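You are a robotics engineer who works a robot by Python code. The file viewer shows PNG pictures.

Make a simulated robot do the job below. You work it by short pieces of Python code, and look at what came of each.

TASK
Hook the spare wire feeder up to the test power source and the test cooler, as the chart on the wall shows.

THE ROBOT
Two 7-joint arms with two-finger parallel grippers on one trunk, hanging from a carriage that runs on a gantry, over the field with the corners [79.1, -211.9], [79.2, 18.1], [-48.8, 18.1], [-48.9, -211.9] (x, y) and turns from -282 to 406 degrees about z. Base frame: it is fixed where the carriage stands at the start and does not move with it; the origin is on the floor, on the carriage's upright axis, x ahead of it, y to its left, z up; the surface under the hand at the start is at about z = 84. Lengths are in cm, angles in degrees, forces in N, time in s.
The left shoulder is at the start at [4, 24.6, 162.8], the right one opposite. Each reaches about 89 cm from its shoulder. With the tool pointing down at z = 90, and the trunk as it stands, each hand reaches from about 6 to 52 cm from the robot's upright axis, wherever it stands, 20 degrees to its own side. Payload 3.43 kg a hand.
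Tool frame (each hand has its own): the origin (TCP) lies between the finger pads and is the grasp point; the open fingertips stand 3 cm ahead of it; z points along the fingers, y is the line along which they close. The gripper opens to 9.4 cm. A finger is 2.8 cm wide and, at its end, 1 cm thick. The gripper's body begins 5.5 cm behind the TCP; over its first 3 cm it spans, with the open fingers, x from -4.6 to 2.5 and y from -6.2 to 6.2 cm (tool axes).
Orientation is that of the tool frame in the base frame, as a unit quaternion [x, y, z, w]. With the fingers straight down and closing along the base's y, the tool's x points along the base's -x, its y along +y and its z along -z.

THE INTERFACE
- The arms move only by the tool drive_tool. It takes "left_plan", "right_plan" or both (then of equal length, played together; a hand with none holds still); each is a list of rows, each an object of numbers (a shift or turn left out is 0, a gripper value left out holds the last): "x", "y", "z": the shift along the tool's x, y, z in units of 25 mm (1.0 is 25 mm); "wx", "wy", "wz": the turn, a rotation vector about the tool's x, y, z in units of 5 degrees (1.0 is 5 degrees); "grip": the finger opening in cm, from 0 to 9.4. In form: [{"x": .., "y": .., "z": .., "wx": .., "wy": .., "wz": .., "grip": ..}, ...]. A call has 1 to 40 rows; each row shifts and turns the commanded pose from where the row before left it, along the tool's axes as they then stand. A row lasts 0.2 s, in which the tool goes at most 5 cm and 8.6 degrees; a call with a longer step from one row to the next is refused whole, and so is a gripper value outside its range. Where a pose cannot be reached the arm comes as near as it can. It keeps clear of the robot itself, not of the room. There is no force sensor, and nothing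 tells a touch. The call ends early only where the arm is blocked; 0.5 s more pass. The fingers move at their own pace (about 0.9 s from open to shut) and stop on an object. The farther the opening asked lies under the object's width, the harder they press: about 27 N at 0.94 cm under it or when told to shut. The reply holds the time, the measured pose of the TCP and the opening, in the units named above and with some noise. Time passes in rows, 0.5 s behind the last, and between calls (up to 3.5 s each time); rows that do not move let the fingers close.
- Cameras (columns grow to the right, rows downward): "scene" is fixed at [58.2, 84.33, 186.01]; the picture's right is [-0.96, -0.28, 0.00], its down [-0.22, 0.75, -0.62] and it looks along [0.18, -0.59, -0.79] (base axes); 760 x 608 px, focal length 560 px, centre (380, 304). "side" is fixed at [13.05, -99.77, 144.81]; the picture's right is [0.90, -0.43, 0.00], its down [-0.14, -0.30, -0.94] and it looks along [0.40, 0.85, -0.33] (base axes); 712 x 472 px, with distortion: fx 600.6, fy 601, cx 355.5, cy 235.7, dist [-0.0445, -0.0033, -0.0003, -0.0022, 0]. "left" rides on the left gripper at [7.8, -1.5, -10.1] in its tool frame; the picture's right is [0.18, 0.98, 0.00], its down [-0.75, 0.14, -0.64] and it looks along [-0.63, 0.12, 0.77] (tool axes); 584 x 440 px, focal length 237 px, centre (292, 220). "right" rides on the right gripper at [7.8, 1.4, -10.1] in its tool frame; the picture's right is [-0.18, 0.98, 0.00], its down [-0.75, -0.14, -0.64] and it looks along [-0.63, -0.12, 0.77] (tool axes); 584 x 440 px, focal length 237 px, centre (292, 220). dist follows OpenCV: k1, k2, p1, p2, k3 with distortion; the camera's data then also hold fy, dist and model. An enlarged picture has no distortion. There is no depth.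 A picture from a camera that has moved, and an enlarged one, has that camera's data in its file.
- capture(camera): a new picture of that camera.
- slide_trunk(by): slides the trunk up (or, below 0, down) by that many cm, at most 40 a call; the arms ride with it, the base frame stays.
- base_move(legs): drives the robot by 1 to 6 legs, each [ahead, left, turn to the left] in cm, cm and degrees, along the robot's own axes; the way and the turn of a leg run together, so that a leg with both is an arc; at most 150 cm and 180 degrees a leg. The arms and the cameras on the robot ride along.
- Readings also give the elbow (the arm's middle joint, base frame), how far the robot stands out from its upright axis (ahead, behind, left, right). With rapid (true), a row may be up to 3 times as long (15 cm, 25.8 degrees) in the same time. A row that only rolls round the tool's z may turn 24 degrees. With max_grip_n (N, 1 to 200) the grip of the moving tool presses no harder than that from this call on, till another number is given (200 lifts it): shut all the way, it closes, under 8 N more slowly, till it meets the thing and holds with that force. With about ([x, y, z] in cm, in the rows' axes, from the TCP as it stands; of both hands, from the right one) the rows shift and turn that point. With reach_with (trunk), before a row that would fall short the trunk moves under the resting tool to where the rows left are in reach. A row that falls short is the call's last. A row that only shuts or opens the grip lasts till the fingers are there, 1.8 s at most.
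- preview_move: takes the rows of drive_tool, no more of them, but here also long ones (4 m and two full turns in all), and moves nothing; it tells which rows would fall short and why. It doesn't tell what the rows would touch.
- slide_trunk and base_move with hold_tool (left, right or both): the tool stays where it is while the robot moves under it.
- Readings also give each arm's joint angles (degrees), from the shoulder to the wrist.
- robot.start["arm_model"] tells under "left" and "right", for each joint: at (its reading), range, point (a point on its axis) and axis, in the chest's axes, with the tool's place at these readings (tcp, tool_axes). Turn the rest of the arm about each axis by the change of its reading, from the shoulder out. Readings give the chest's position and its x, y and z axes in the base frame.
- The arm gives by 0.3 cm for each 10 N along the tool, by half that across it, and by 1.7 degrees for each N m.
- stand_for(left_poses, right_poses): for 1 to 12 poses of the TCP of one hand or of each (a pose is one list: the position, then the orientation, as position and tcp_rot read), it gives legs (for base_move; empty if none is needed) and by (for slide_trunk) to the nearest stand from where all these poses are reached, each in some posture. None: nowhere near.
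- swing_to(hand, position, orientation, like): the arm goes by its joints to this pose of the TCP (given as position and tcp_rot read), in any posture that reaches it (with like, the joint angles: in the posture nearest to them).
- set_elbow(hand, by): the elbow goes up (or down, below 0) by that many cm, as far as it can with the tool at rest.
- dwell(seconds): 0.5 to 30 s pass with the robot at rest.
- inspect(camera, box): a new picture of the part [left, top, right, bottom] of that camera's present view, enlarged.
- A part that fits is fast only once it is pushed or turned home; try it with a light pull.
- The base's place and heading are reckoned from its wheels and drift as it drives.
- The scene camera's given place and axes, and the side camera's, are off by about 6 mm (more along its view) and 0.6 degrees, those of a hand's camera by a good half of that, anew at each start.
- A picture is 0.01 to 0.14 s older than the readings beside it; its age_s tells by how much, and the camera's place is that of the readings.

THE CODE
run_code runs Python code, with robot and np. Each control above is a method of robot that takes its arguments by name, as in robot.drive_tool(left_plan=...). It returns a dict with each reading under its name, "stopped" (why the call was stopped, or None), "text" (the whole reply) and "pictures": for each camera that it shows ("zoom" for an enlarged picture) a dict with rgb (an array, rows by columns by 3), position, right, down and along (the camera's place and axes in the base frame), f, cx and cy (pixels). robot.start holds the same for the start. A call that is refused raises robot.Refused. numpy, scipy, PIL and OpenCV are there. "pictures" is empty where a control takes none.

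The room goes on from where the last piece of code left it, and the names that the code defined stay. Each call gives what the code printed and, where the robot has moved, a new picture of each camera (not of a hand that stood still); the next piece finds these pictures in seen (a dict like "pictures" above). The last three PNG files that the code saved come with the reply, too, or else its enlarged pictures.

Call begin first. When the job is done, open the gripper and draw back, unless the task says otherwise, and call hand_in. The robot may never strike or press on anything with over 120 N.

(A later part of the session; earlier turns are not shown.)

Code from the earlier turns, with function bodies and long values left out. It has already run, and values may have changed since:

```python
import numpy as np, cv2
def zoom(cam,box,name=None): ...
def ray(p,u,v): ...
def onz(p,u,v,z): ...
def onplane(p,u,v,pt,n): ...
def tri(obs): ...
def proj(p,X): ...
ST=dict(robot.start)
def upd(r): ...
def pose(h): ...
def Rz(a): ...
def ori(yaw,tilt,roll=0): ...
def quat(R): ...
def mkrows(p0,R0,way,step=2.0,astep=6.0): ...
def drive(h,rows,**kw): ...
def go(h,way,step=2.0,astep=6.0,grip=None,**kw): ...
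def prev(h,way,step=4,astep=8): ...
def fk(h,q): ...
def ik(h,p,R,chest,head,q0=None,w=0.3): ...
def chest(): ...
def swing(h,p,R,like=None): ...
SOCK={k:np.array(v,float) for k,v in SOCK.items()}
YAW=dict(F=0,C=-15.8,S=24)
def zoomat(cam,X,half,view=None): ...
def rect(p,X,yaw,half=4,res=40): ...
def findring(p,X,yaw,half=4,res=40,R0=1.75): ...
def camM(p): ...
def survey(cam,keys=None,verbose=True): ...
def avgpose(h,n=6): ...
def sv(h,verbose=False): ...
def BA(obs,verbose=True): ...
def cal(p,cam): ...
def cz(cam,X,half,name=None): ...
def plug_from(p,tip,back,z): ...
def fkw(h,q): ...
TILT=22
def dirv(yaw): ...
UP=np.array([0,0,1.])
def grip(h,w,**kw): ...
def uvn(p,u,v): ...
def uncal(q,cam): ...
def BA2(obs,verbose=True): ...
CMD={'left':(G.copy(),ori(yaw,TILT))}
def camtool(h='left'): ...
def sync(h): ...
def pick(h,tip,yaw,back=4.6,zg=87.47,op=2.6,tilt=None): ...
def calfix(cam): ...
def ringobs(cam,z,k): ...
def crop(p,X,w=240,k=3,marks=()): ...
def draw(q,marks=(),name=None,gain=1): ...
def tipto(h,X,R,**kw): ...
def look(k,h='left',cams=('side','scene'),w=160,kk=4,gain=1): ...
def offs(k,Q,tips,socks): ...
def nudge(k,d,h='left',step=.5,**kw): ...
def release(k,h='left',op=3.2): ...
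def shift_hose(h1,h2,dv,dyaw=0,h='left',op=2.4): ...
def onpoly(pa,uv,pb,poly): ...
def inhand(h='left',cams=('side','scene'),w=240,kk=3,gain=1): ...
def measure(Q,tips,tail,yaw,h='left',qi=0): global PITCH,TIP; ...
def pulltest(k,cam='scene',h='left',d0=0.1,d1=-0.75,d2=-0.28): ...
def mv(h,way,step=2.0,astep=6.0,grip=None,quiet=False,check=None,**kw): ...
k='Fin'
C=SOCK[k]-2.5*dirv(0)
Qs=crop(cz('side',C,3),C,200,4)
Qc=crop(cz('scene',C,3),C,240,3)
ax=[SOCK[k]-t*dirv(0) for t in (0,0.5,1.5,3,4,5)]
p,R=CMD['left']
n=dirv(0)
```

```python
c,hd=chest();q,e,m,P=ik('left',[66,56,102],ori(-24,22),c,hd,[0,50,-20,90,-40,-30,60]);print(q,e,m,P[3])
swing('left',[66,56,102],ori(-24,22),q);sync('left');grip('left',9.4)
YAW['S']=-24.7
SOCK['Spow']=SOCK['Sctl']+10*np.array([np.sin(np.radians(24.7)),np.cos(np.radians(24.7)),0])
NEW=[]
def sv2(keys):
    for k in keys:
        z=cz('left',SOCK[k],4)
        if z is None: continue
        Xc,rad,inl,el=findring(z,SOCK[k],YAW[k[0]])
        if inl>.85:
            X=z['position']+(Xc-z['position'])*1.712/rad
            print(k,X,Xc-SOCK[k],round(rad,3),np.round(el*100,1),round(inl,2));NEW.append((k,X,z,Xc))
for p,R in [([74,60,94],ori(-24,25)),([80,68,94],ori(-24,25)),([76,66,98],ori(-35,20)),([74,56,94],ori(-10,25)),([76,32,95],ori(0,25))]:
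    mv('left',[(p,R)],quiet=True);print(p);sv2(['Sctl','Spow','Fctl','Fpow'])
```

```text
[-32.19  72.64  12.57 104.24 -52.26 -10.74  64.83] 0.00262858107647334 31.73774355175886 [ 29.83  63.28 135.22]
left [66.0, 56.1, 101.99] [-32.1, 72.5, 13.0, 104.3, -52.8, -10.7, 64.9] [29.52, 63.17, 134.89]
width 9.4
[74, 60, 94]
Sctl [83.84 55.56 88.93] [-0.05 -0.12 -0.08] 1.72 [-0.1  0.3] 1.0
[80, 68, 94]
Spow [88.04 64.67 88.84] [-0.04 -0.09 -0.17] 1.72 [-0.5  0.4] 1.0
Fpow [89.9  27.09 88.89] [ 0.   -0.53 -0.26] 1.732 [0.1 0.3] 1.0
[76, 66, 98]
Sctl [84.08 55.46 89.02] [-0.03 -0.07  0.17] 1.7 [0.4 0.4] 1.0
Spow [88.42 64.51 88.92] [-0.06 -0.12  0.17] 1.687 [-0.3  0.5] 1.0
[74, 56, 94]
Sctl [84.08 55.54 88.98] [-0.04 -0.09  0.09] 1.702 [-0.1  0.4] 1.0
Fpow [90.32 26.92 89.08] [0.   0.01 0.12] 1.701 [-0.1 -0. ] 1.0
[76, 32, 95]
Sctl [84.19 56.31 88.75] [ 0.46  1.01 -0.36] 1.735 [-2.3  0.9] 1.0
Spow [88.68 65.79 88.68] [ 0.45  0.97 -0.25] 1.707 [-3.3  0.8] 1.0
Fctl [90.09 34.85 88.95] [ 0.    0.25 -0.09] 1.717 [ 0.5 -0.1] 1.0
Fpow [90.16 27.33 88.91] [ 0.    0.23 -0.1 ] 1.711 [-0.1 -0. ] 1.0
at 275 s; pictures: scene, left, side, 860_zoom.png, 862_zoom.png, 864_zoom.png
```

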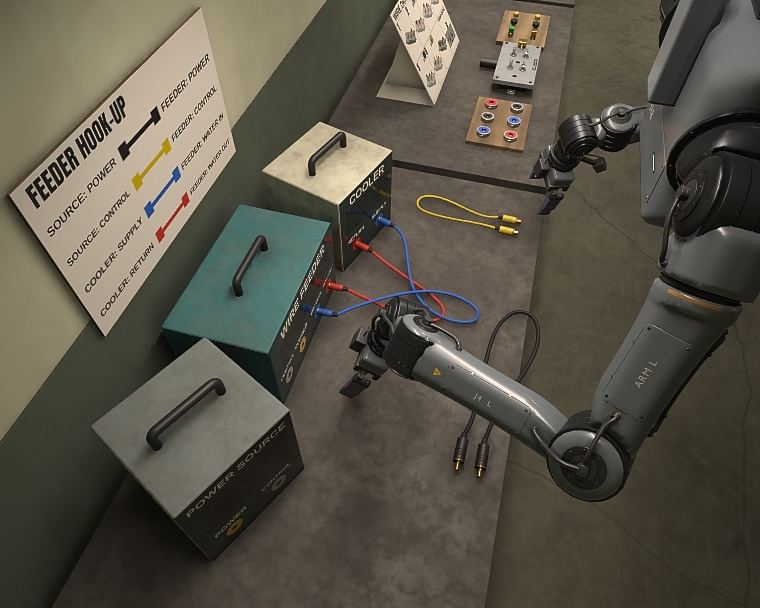

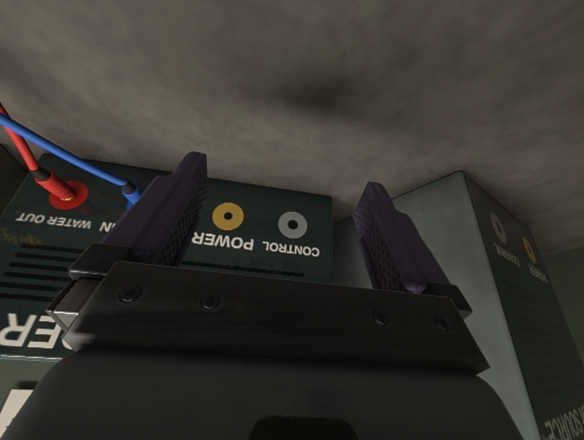

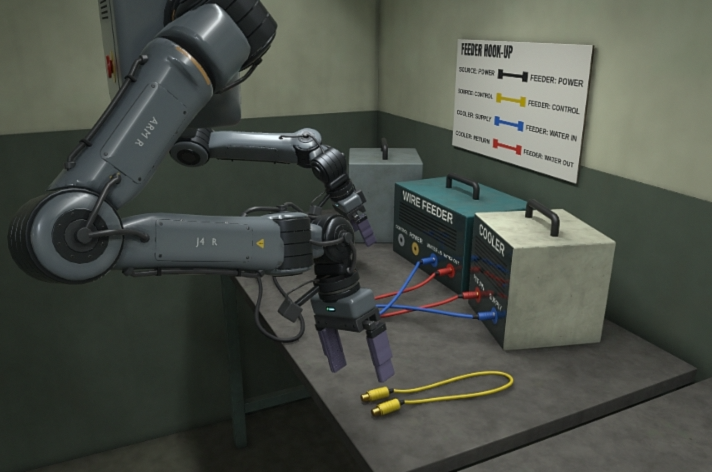

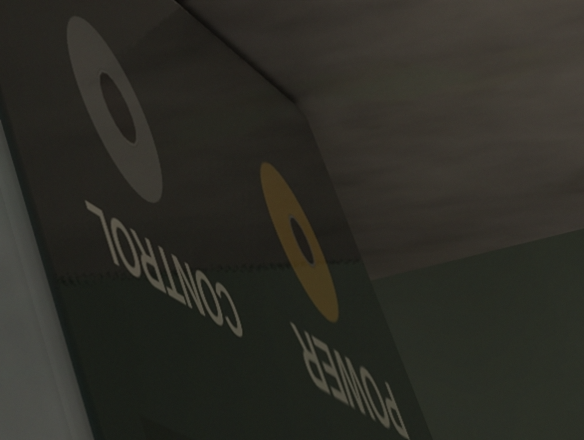

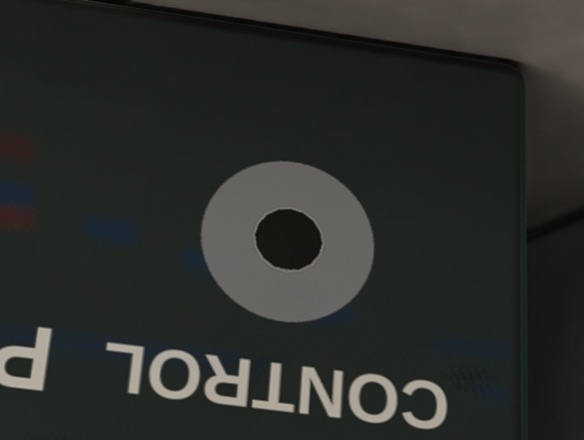

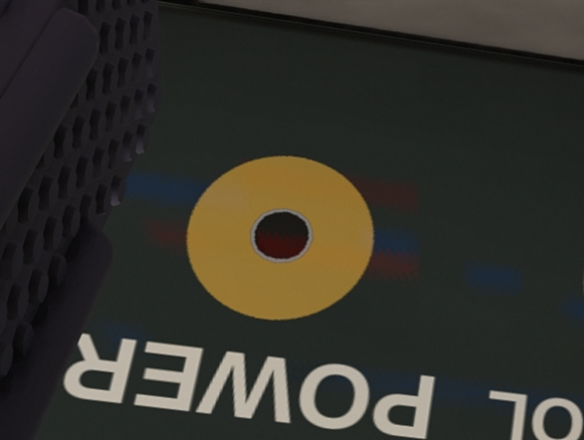

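```python
SOCK['Sctl']=np.array([84.0,55.55,88.98]);SOCK['Spow']=np.array([88.22,64.6,88.95]);YAW['S']=-25
Zs=cz('side',[66,-25,85],18,'a.png');Zb=cz('scene',[66,-25,85],16,'b.png')
for by in (-12,-18,-24):
    for yw in (90,60):
        q,e,m,P=ik('left',[80,-26,87.4],ori(yw,10),np.array([28.5,by,145]),0,[25,4,-38,59,31,-86,86]);print(by,yw,q.round(),round(e,2),round(m),P[3])
```

```text
-12 90 [ 39. -23. -43.  27. -16. -72. 151.] 4.52 0 [ 53.46  -2.57 122.92]
-12 60 [ 39. -23. -47.  27. -15. -69. 123.] 3.33 0 [ 53.33  -2.72 122.9 ]
-18 90 [ 42. -23. -38.  20. -10. -72. 141.] 1.08 0 [ 54.61  -8.4  123.95]
-18 60 [ 40. -22. -41.  23.  -5. -69. 110.] 0.03 1 [ 53.78  -8.22 122.99]
-24 90 [ 33. -16. -35.  37.   3. -79. 124.] 0.01 7 [ 52.08 -10.42 119.47]
-24 60 [ 31. -11. -40.  45. -10. -77. 110.] 0.0 12 [ 51.5   -7.79 118.06]
at 275 s; pictures: a.png, b.png
```

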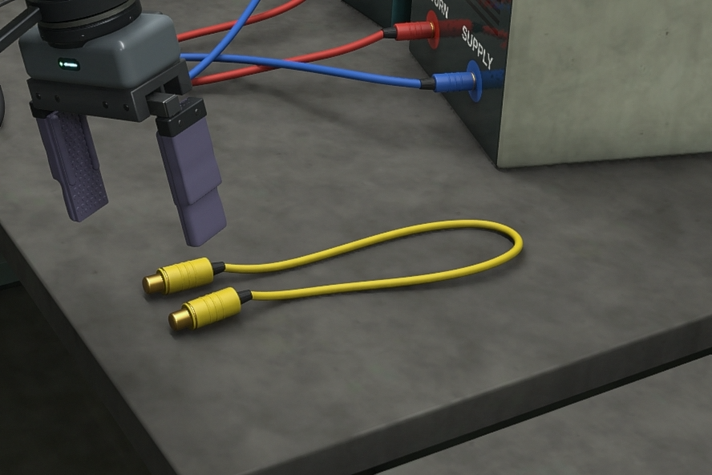

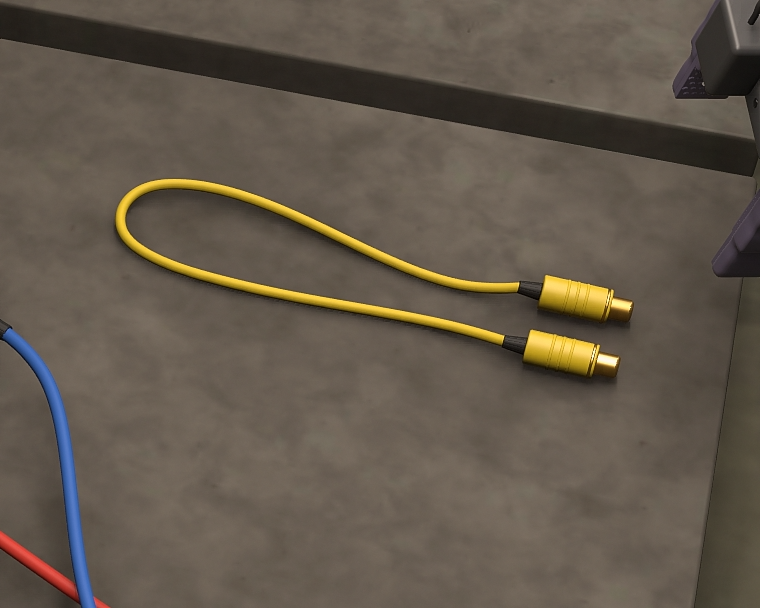

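```python
ya,e=tri([(Zs,519,243),(Zb,121,218)]);print('apex',ya,e)
Wy=np.array([onz(Zb,*u,84.35) for u in [(519,288),(470,287),(410,268),(300,217),(220,188),(170,184),(135,194),(121,218),(132,245),(170,266),(260,290),(400,315),(460,327),(503,340)]]);print(Wy[5:10],np.linalg.norm(np.diff(Wy,axis=0),axis=1).cumsum())
for a_,b_ in [((631,312),(541,293)),((619,365),(526,346))]: plug_from(Zb,a_,b_,85.1)
print('dia',np.linalg.norm(onz(Zb,560,278,85.1)-onz(Zb,553,313,85.1)))
upd(robot.slide_trunk(by=14));sync('left')
mv('left',[([70,24,112],ori(20,15))],grip=3)
r=upd(robot.base_move(legs=[[0,-34,0]]));print(ST['robot x, y, heading'],ST['left_position'],ST['right_position'],ST['right_elbow']);sync('left')
```

```text
apex [ 78.44 -27.35  83.76] [0.25 0.25]
[[ 76.15 -29.89  84.35]
 [ 77.81 -28.57  84.35]
 [ 78.1  -26.49  84.35]
 [ 77.04 -24.6   84.35]
 [ 74.71 -23.58  84.35]] [ 2.6   5.95 12.77 17.55 20.29 22.41 24.5  26.68 29.21 34.22 41.69 44.87 47.21]
tip [ 50.64 -26.15  85.1 ] back [ 55.38 -26.25  85.1 ] len 4.736734271764366 yaw 178.79834583068276
tip [ 50.75 -22.1   85.1 ] back [ 55.56 -22.13  85.1 ] len 4.808321842867455 yaw 179.62065535797848
dia 2.7237087789775214
left at [ 70.02  24.07 112.06] err [0.02 0.07 0.06] rot err [-0.09 -0.07  0.2 ] w 2.99 j [-1.2, 0.3, -2.7, 107.2, -68.6, -95.8, 90.3]
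[28.77, -27.09, 0.9] [70.24, -9.17, 112.25] [48.03, -59.86, 110.48] [11.01, -66.19, 137.51]
at 282 s; pictures: scene, right, left, side
```

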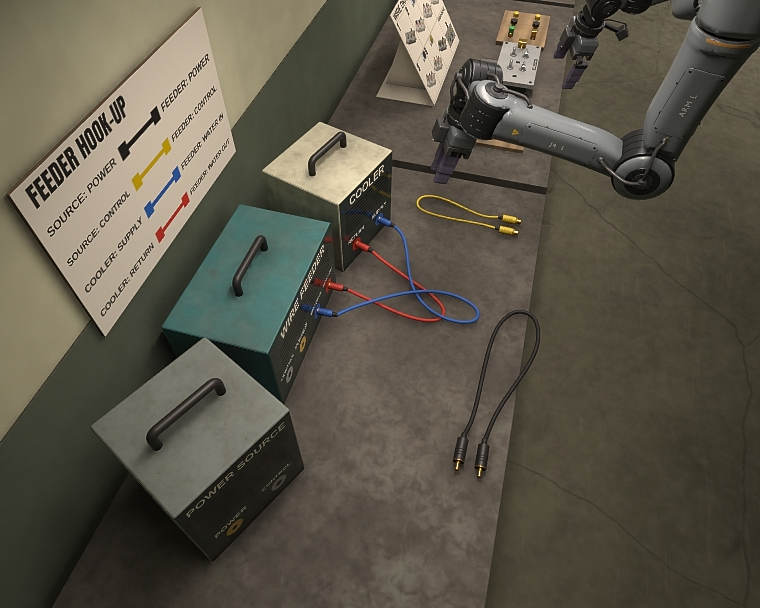

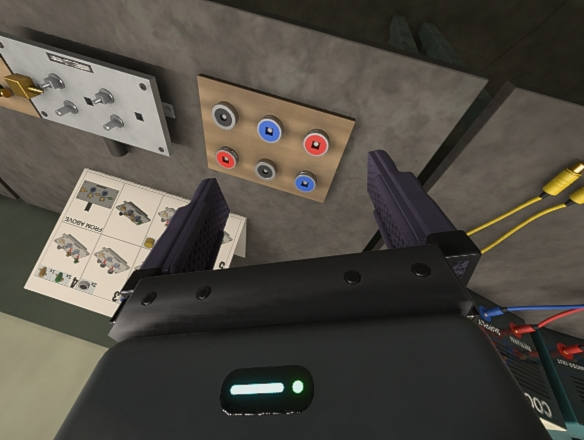

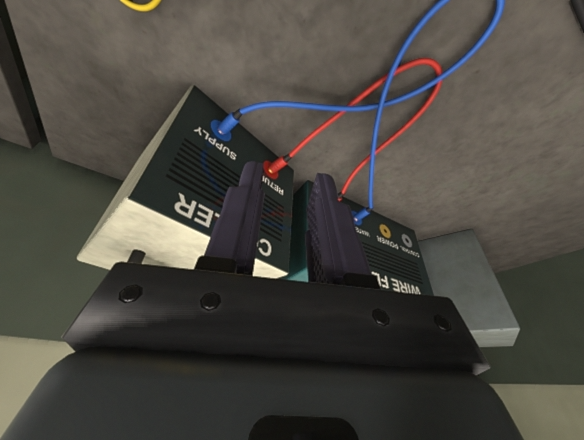

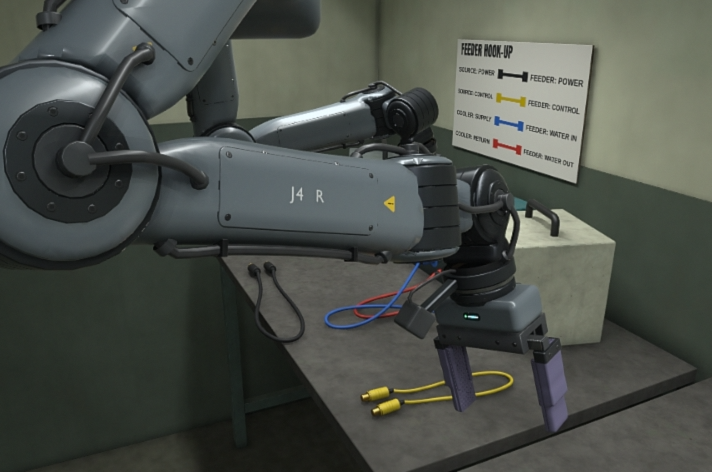

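```python
c,hd=chest();q,e,m,P=ik('left',[72,-22,110],ori(70,12),c,hd,[20,4,-38,70,20,-90,100]);print(q,e,m)
swing('left',[72,-22,110],ori(70,12),q)
upd(robot.slide_trunk(by=-12));sync('left');print(ST['right_position'])
mv('left',[([78.2,-27,93],ori(90,10))])
Za=cz('left',[77,-26,84.4],6,'a.png')
```

```text
[  16.95    4.85  -49.67   88.59   24.28 -102.71   92.22] 0.003236417901298841 12.293659854457658
left [71.88, -22.1, 110.11] [16.6, 5.1, -49.0, 89.2, 22.6, -102.9, 93.5] [44.06, -1.64, 126.61]
[48.1, -59.88, 98.5]
left at [ 78.3  -27.11  92.68] err [ 0.1  -0.11 -0.32] rot err [-0.1   0.16  0.01] w 2.99 j [25.5, -11.2, -38.9, 56.9, 17.3, -89.9, 111.1]
at 289 s; pictures: scene, right, left, side, a.png
```

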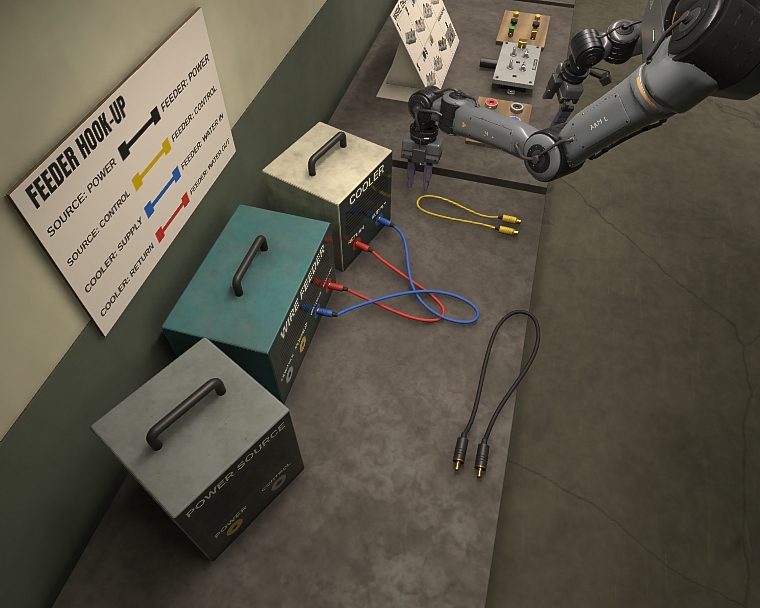

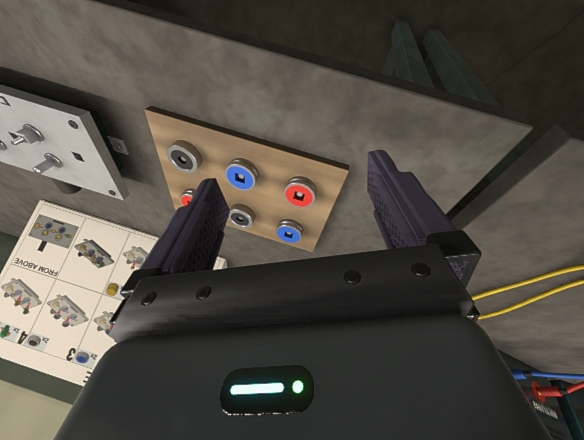

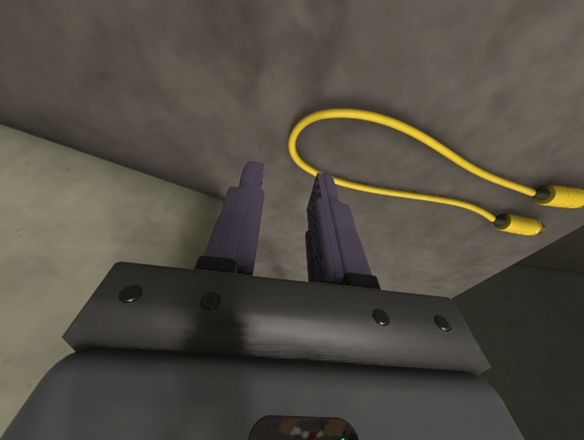

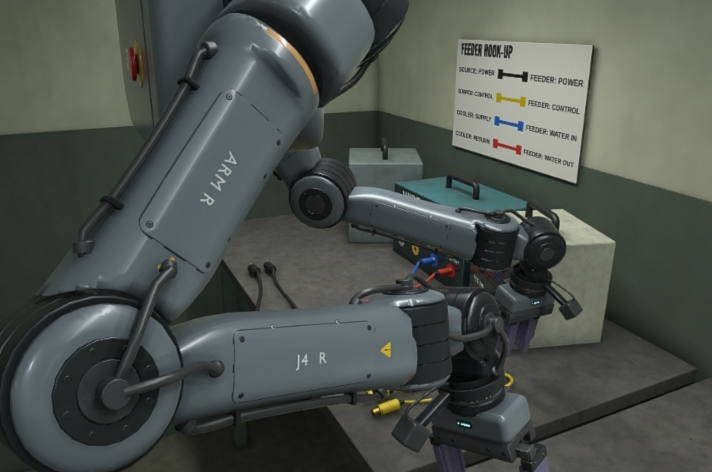

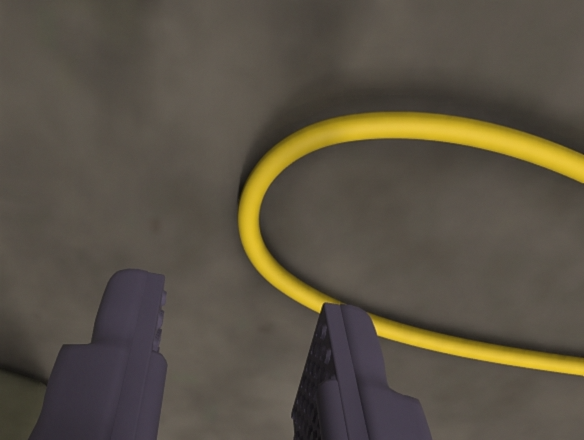

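```python
for uv in [(256,188),(249,215),(252,245),(268,272)]: print(onz(Za,*uv,84.35),onz(Za,*uv,84.8))
A=onz(Za,249,218,84.45);R0=ori(92,5);G=np.array([A[0]-0.1,A[1]-0.3,87.3])
mv('left',[(G+2*UP,R0)],grip=2.2);sync('left');mv('left',[(G,R0)],step=.7)
Za=cz('left',A,4,'a.png')
grip('left',0,max_grip_n=20)
mv('left',[(G+[-1,0,4],R0),(G+[-6,1,12],R0)],step=1)
```

```text
[ 77.9  -27.03  84.35] [ 77.94 -27.29  84.8 ]
[ 77.93 -26.24  84.35] [ 77.98 -26.52  84.8 ]
[ 77.69 -25.36  84.35] [ 77.73 -25.66  84.8 ]
[ 77.08 -24.58  84.35] [ 77.14 -24.9   84.8 ]
left at [ 77.89 -26.48  89.15] err [ 0.06  0.04 -0.15] rot err [-0.05 -0.17 -0.06] w 2.2 j [22.2, -11.2, -32.2, 55.5, 9.7, -82.6, 115.4]
left at [ 77.79 -26.6   87.36] err [-0.04 -0.08  0.06] rot err [ 0.35 -0.08 -0.14] w 2.2 j [24.0, -11.8, -32.3, 49.6, 5.4, -79.0, 119.8]
width 0.56
left at [ 71.66 -25.6   99.49] err [-0.17 -0.08  0.19] rot err [ 0.51 -0.07 -0.14] w 0.53 j [13.7, -2.6, -39.2, 88.4, 10.0, -104.5, 120.1]
at 296 s; pictures: scene, left, side, a.png
```

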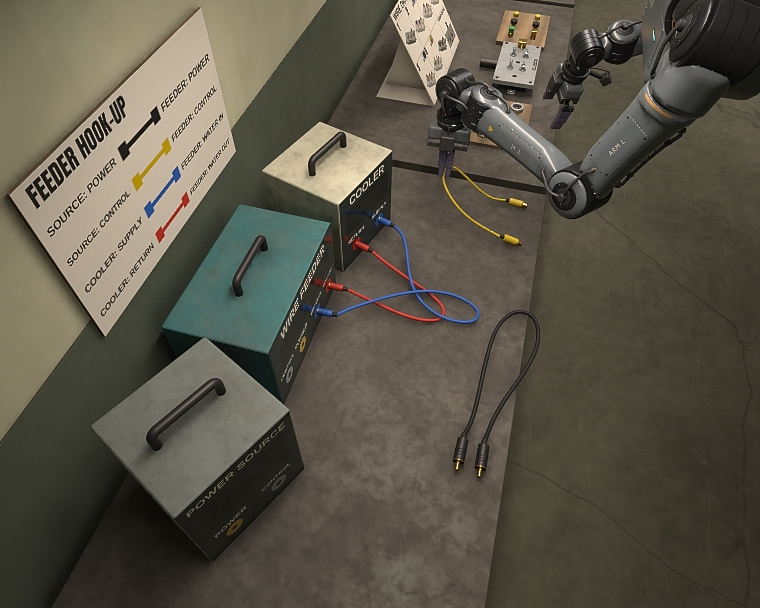

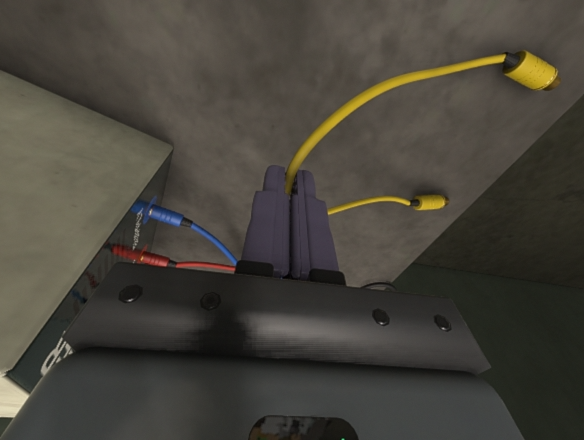

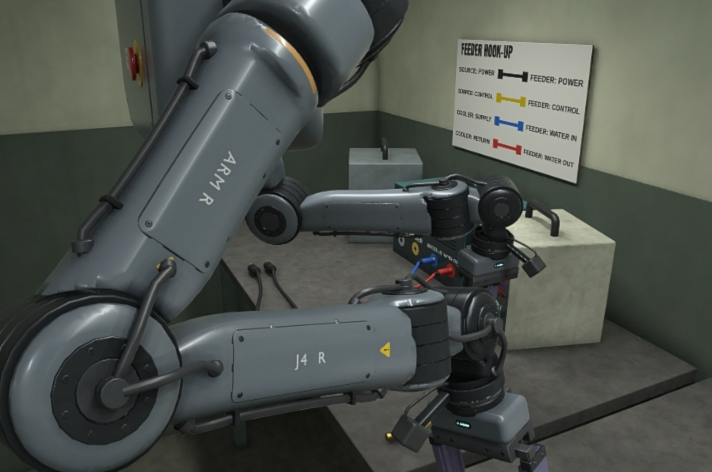

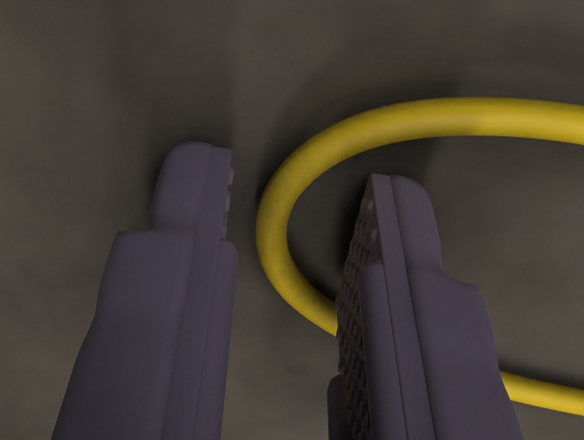

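```python
grip('left',0,max_grip_n=200)
upd(robot.slide_trunk(by=15.5));sync('left');print(ST['left_width'],CMD['left'][0])
p=CMD['left'][0]
for way in ([([70,-20,121],ori(50,10)),([70,-12,128],ori(0,18))],):
    print(prev('left',way))
```

```text
width 0.5
0.5 [ 71.77 -25.4  114.85]
every row is in reach
at 301 s; pictures: scene, right, left, side
```

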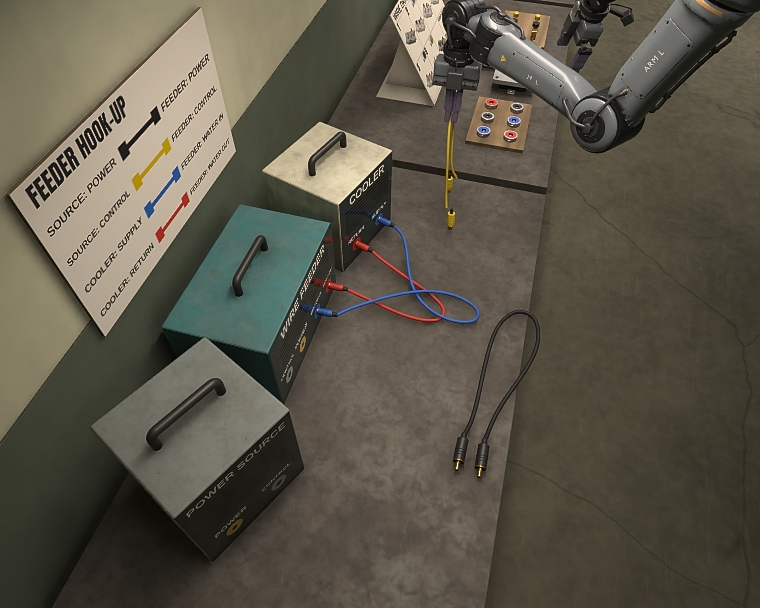

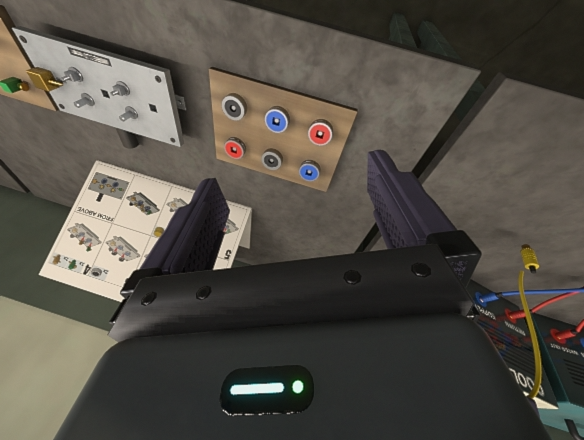

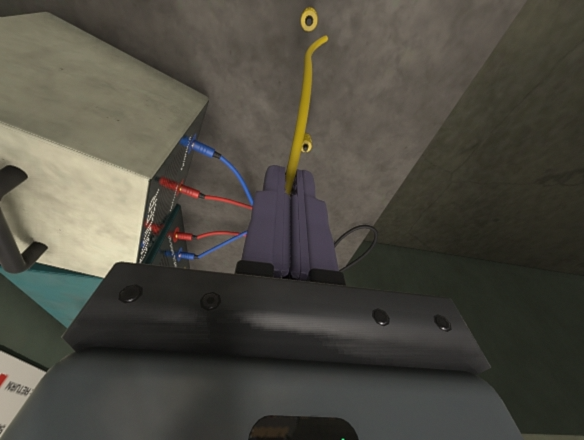

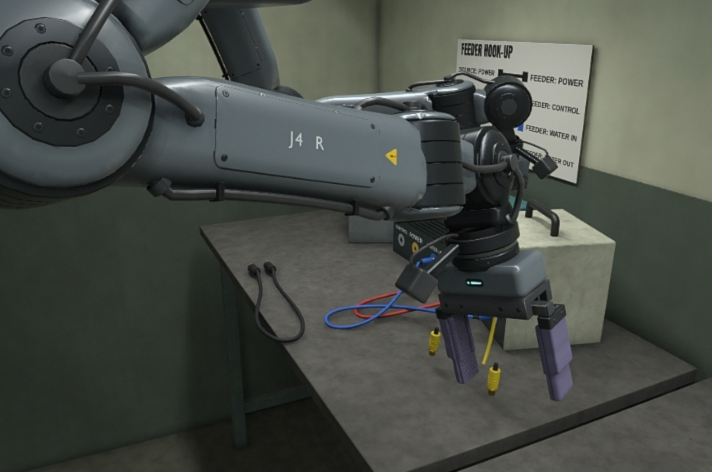

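```python
upd(robot.dwell(seconds=3))
mv('left',way,step=1.0,astep=4)
upd(robot.dwell(seconds=2))
Zb=cz('scene',[70,-12,110],22,'b.png')
```

```text
left at [ 69.99 -12.06 127.99] err [-0.01 -0.06 -0.01] rot err [-0.18  0.17  0.43] w 0.49 j [-3.2, -4.9, -9.3, 126.8, -25.4, -108.2, 31.1]
at 315 s; pictures: scene, left, side, b.png
```

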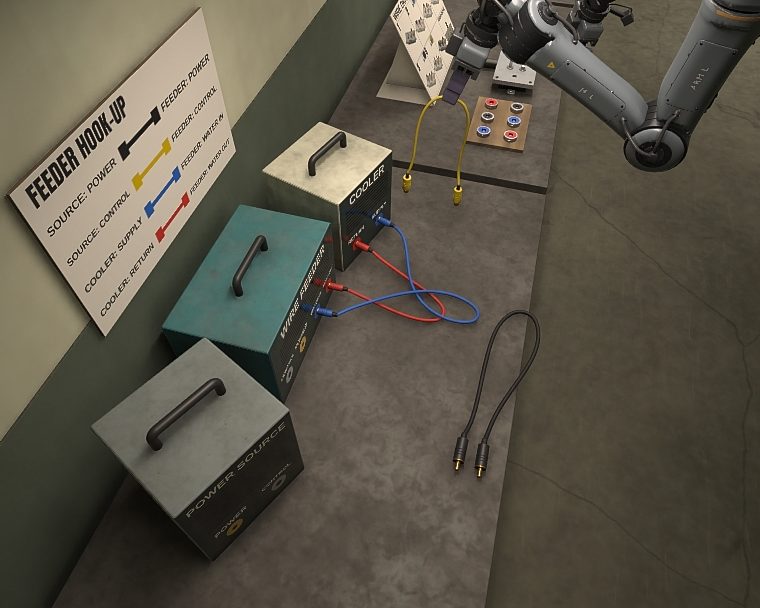

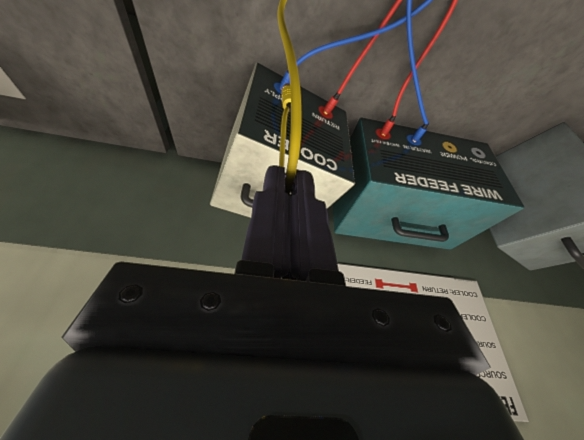

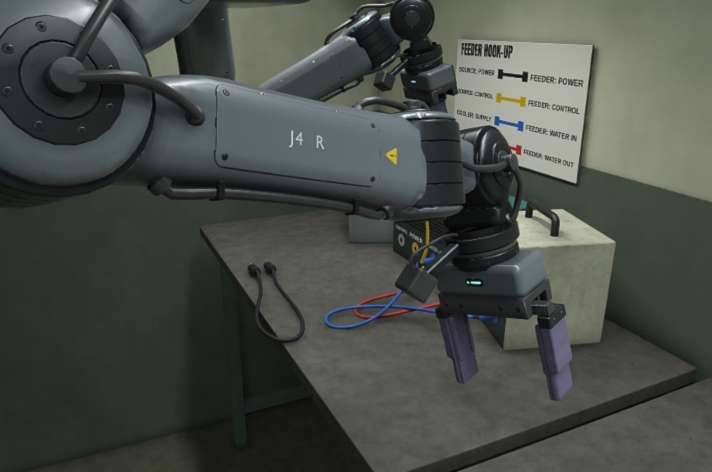

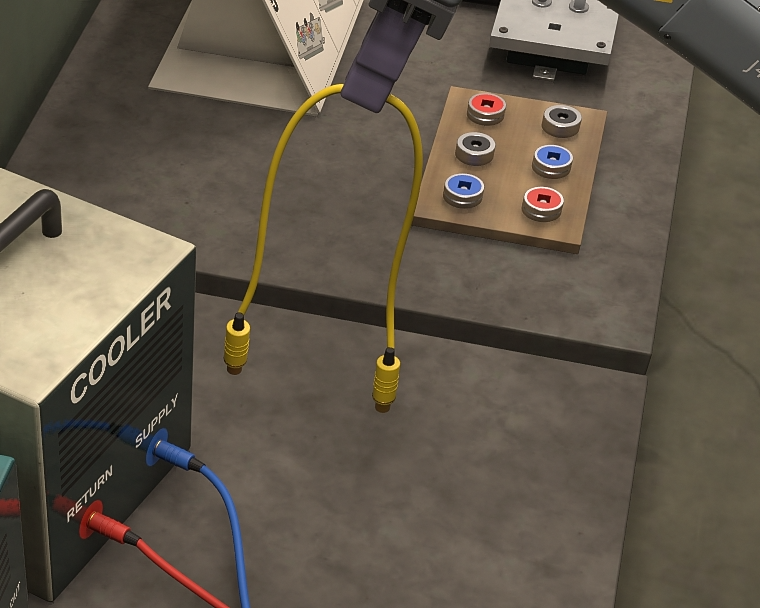

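```python
r=upd(robot.base_move(legs=[[0.2,33,0]]));print(ST['robot x, y, heading'],ST['left_position'],ST['left_width']);sync('left')
mv('left',[([68.5,50,126],ori(-12,15))],step=1.0,astep=4)
upd(robot.dwell(seconds=4))
Zb=cz('scene',[70,48,100],22,'b.png')
```

```text
[28.28, 4.89, 0.7] [69.82, 20.27, 127.94] 0.49
Traceback (most recent call last):
  File "code87", line 3, in <module>
    mv('left',[([68.5,50,126],ori(-12,15))],step=1.0,astep=4)
    ~~^^^^^^^^^^^^^^^^^^^^^^^^^^^^^^^^^^^^^^^^^^^^^^^^^^^^^^^
  File "code68", line 8, in mv
    if 'every row is in reach' not in t: raise RuntimeError(t)
                                         ^^^^^^^^^^^^^^^^^^^^^
RuntimeError: left hand would fall short: row 1, 2, 3, 4, 5, 6, 7, 8 (row 1: the arm would meet the robot's body; short by 0.9 cm and 0.0 degrees; another posture of the arm reaches the last pose; with reach_with the robot looks for a place from which the rows are in reach)
at 321 s; pictures: scene, right, left, side
```

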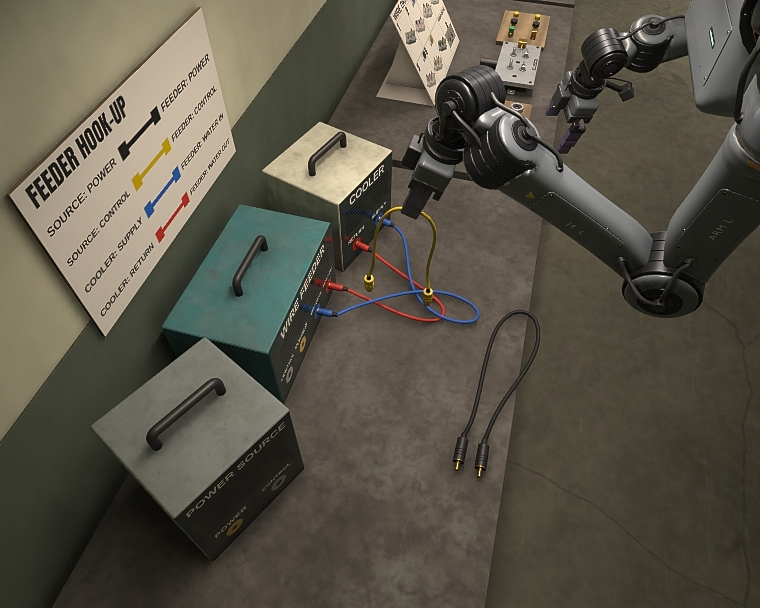

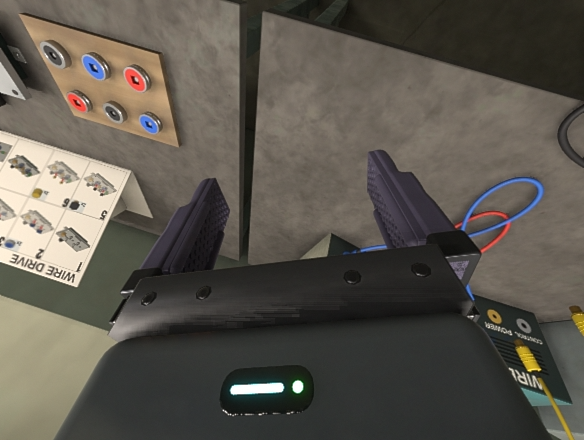

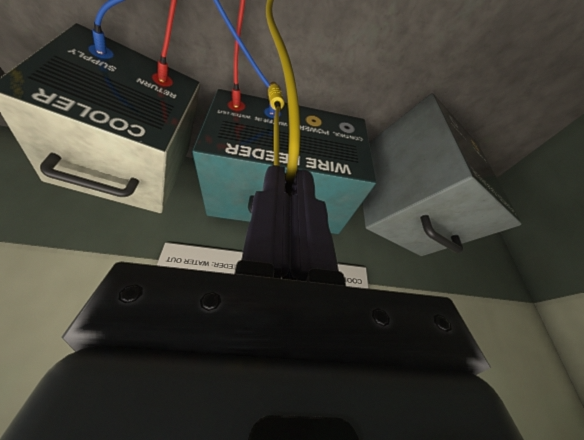

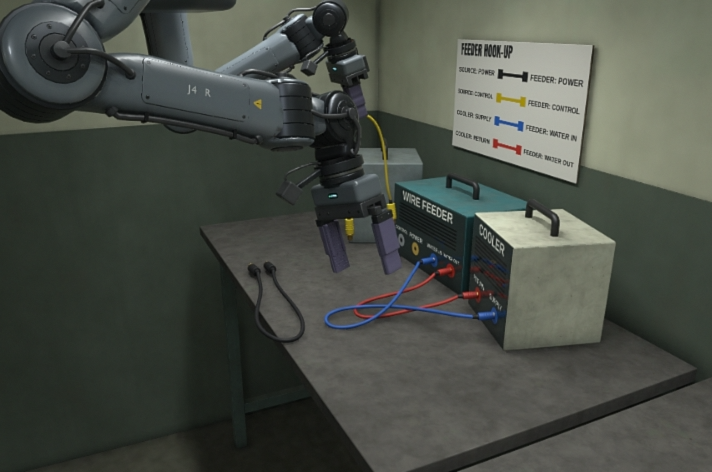

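```python
r=upd(robot.set_elbow(hand='left',by=8));print(r['text'][-200:],ST['left_elbow'],ST['left_joint angles']);sync('left')
way=[([68.5,50,126],ori(-12,15))];print(prev('left',way))
```

```text
ot x, y, heading: [28.73, 5.34, 0.6]
stands out: [43.9, 25.9, 38.2, 46.4]
chest position: [28.67, 5.27, 162.34]
chest axes: [[0.9999, 0.013, 0.0001], [-0.013, 0.9999, 0.0002], [-0.0001, -0.0002, 1.0]] [36.26, 36.58, 129.44] [2.5, 13.5, -27.6, 127.2, 15.5, -107.6, 14.9]
left hand would fall short: row 1, 2, 3, 4, 5, 6, 7, 8 (row 1: the arm would meet the robot's body; short by 1.1 cm and 0.0 degrees; another posture of the arm reaches the last pose; with reach_with the robot looks for a place from which the rows are in reach)
at 326 s; pictures: scene, side
```

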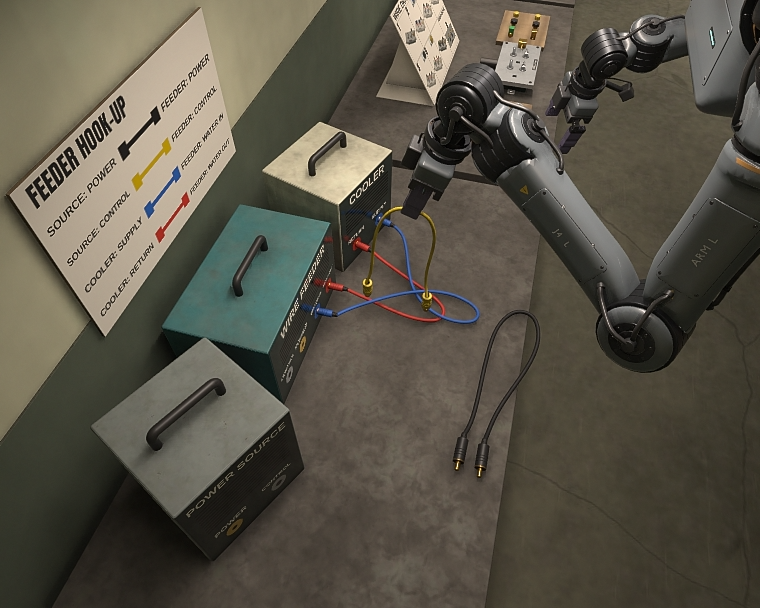

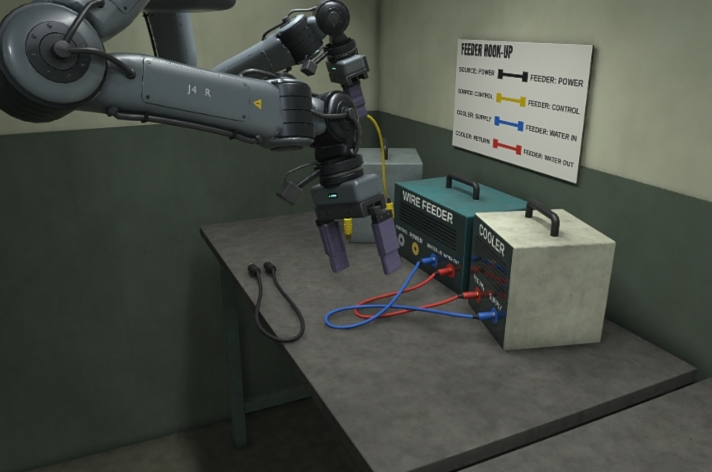

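```python
for way in ([([70,22,126],ori(0,28)),([68.5,50,124],ori(-12,28))],[([71,22,125],ori(0,22)),([68.5,50,121],ori(-12,20))],[([70,22,124],ori(0,20)),([68.5,35,120],ori(-6,15)),([68.5,50,118],ori(-12,12))]):
    print(prev('left',way))
```

```text
left hand would fall short: row 6 (row 6: the arm would meet the robot's body; short by 1.9 cm and 1.0 degrees; another posture of the arm reaches the last pose; with reach_with the robot looks for a place from which the rows are in reach)
every row is in reach
every row is in reach
at 330 s; pictures: scene, side
```

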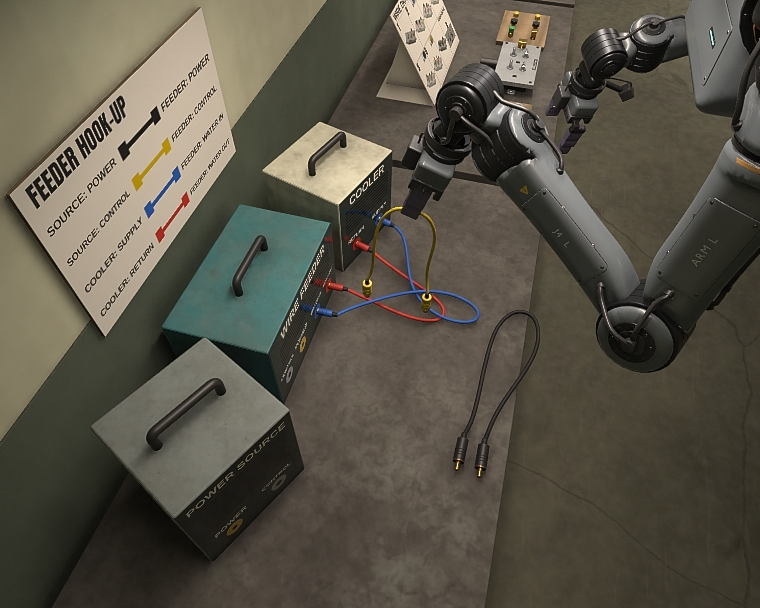

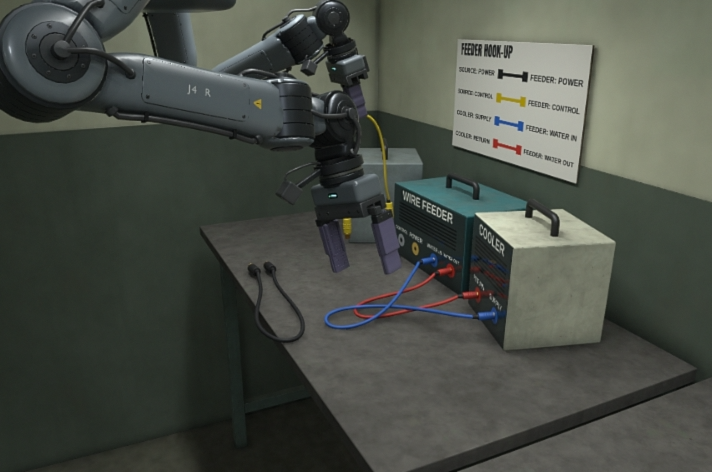

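```python
mv('left',way,step=1.0,astep=4);upd(robot.dwell(seconds=4))
u=-dirv(76);B0=np.array([68.5,50,0.]);Rl=ori(-12,12)
def arc(s,hh): return B0+s*u+np.array([0,0,87.4+hh])
mv('left',[(arc(0,27),Rl),(arc(5,23.5),Rl),(arc(11,19),Rl)],step=0.8)
upd(robot.slide_trunk(by=-17,hold_tool='left'));sync('left');print(CMD['left'][0],ST['chest position'],ST['left_width'])
```

```text
left at [ 68.68  50.07 118.13] err [0.18 0.07 0.13] rot err [-0.26  0.14  0.31] w 0.5 j [4.5, -5.8, 35.4, 107.7, 9.1, -100.3, -56.9]
left at [ 65.98  39.24 106.44] err [ 0.14 -0.09  0.04] rot err [-0.01  0.11  0.11] w 0.5 j [-9.5, -9.9, 26.9, 102.0, -19.9, -79.4, -21.3]
[ 65.99  39.21 106.59] [28.69, 5.15, 159.16] 0.5
at 349 s; pictures: scene, right, left, side
```

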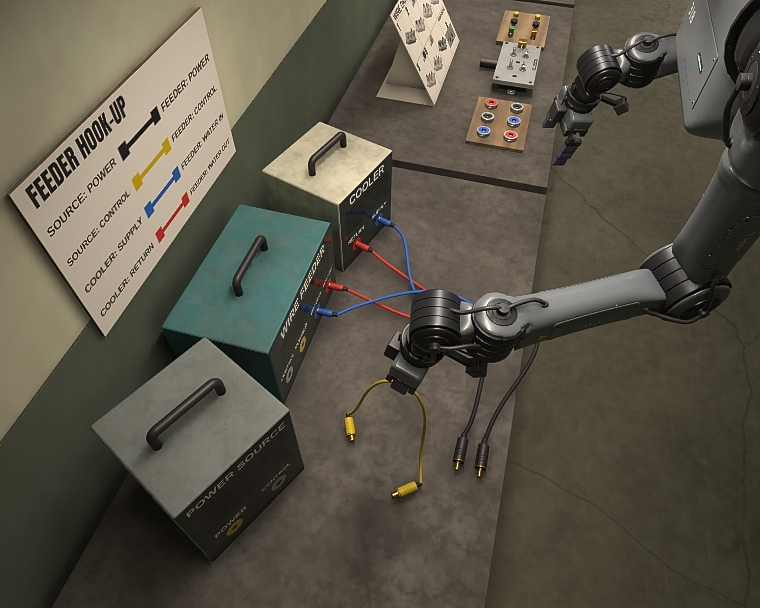

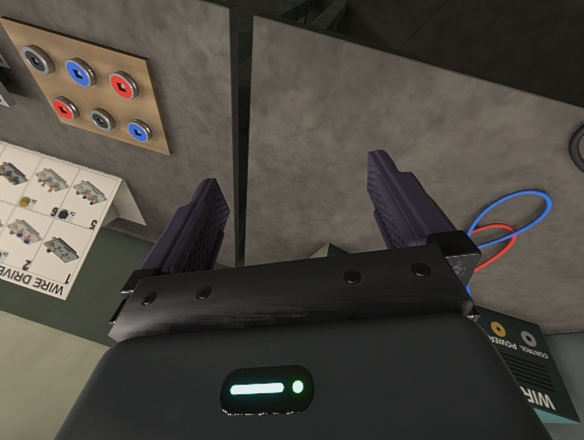

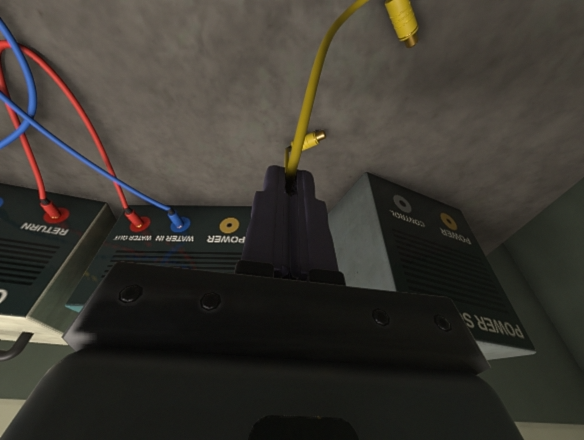

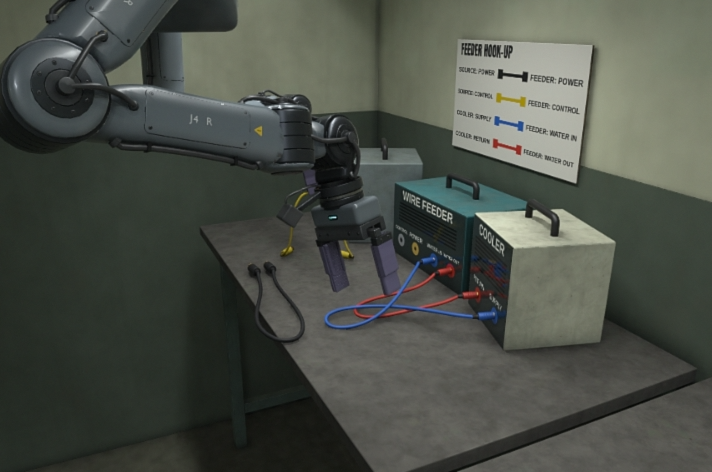

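```python
r=upd(robot.set_elbow(hand='left',by=10));print(ST['left_elbow'],ST['left_joint angles']);sync('left')
for i in range(2):
    p,R=CMD['left'];mv('left',[(p+[-0.5,-6,0],R)],step=.8)
    upd(robot.slide_trunk(by=-7));sync('left');print(CMD['left'][0],ST['chest position'],ST['left_elbow'])
```

```text
[34.04, 53.55, 134.34] [-1.9, 45.2, -16.3, 102.4, -66.1, -46.6, 80.0]
left at [ 65.45  33.18 106.49] err [-0.16 -0.02  0.1 ] rot err [0.02 0.07 0.05] w 0.5 j [0.1, 39.6, -20.7, 105.3, -68.6, -54.0, 85.6]
[65.38 33.16 99.51] [28.64, 5.34, 152.08] [35.16, 50.77, 125.52]
left at [64.89 27.12 99.52] err [ 0.01 -0.04  0.01] rot err [-0.02  0.12  0.04] w 0.5 j [2.8, 33.1, -25.8, 105.8, -70.9, -61.3, 90.7]
[64.93 27.11 92.52] [28.64, 5.19, 145.12] [36.39, 47.24, 116.17]
at 359 s; pictures: scene, right, left, side
```

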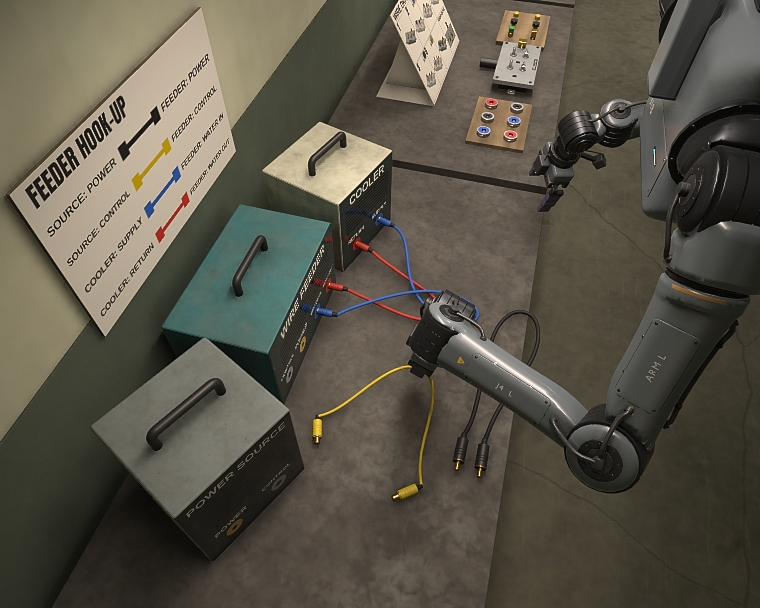

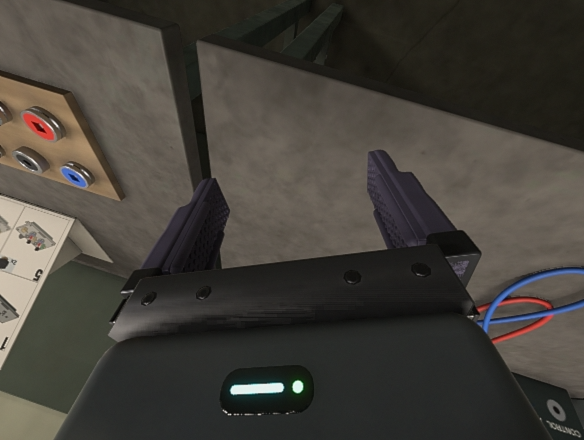

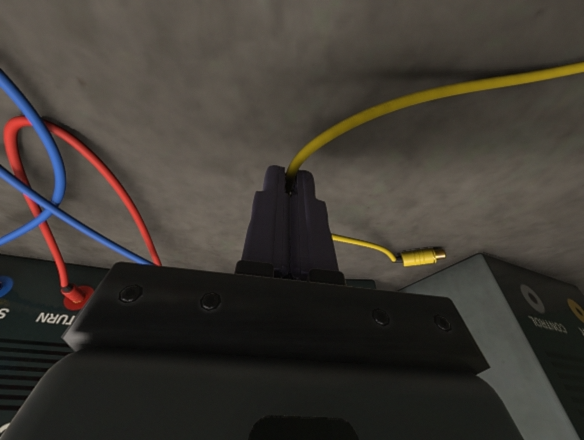

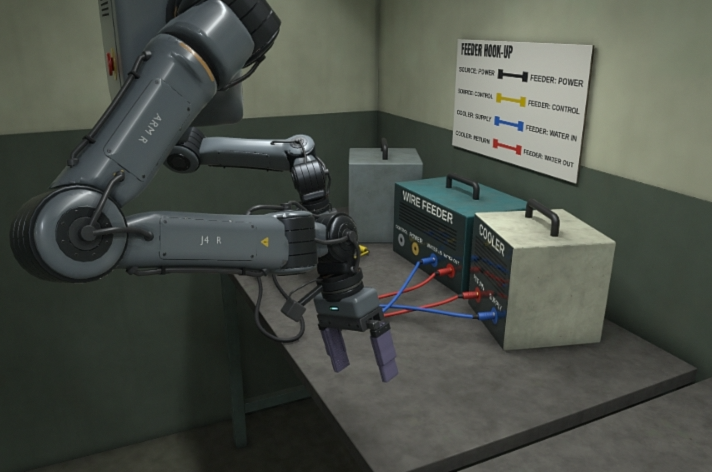

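```python
p,R=CMD['left'];mv('left',[([63.5,24,89],R),([63.5,23.5,87.6],R)],step=.8)
grip('left',3.0);mv('left',[([63.5,23.5,93],R),([70,30,100],ori(40,TILT))]);sync('left')
Zb=cz('scene',[70,42,85],16,'b.png')
```

```text
left at [63.53 23.53 87.33] err [ 0.03  0.03 -0.27] rot err [ 0.1   0.19 -0.06] w 0.51 j [2.5, 32.7, -37.1, 100.8, -49.0, -61.5, 78.3]
width 3.01
left at [70.04 29.89 99.92] err [ 0.04 -0.11 -0.08] rot err [-0.13  0.24  0.02] w 3.01 j [-2.3, 9.2, -3.5, 111.6, -64.6, -96.7, 107.9]
at 366 s; pictures: scene, left, side, b.png
```

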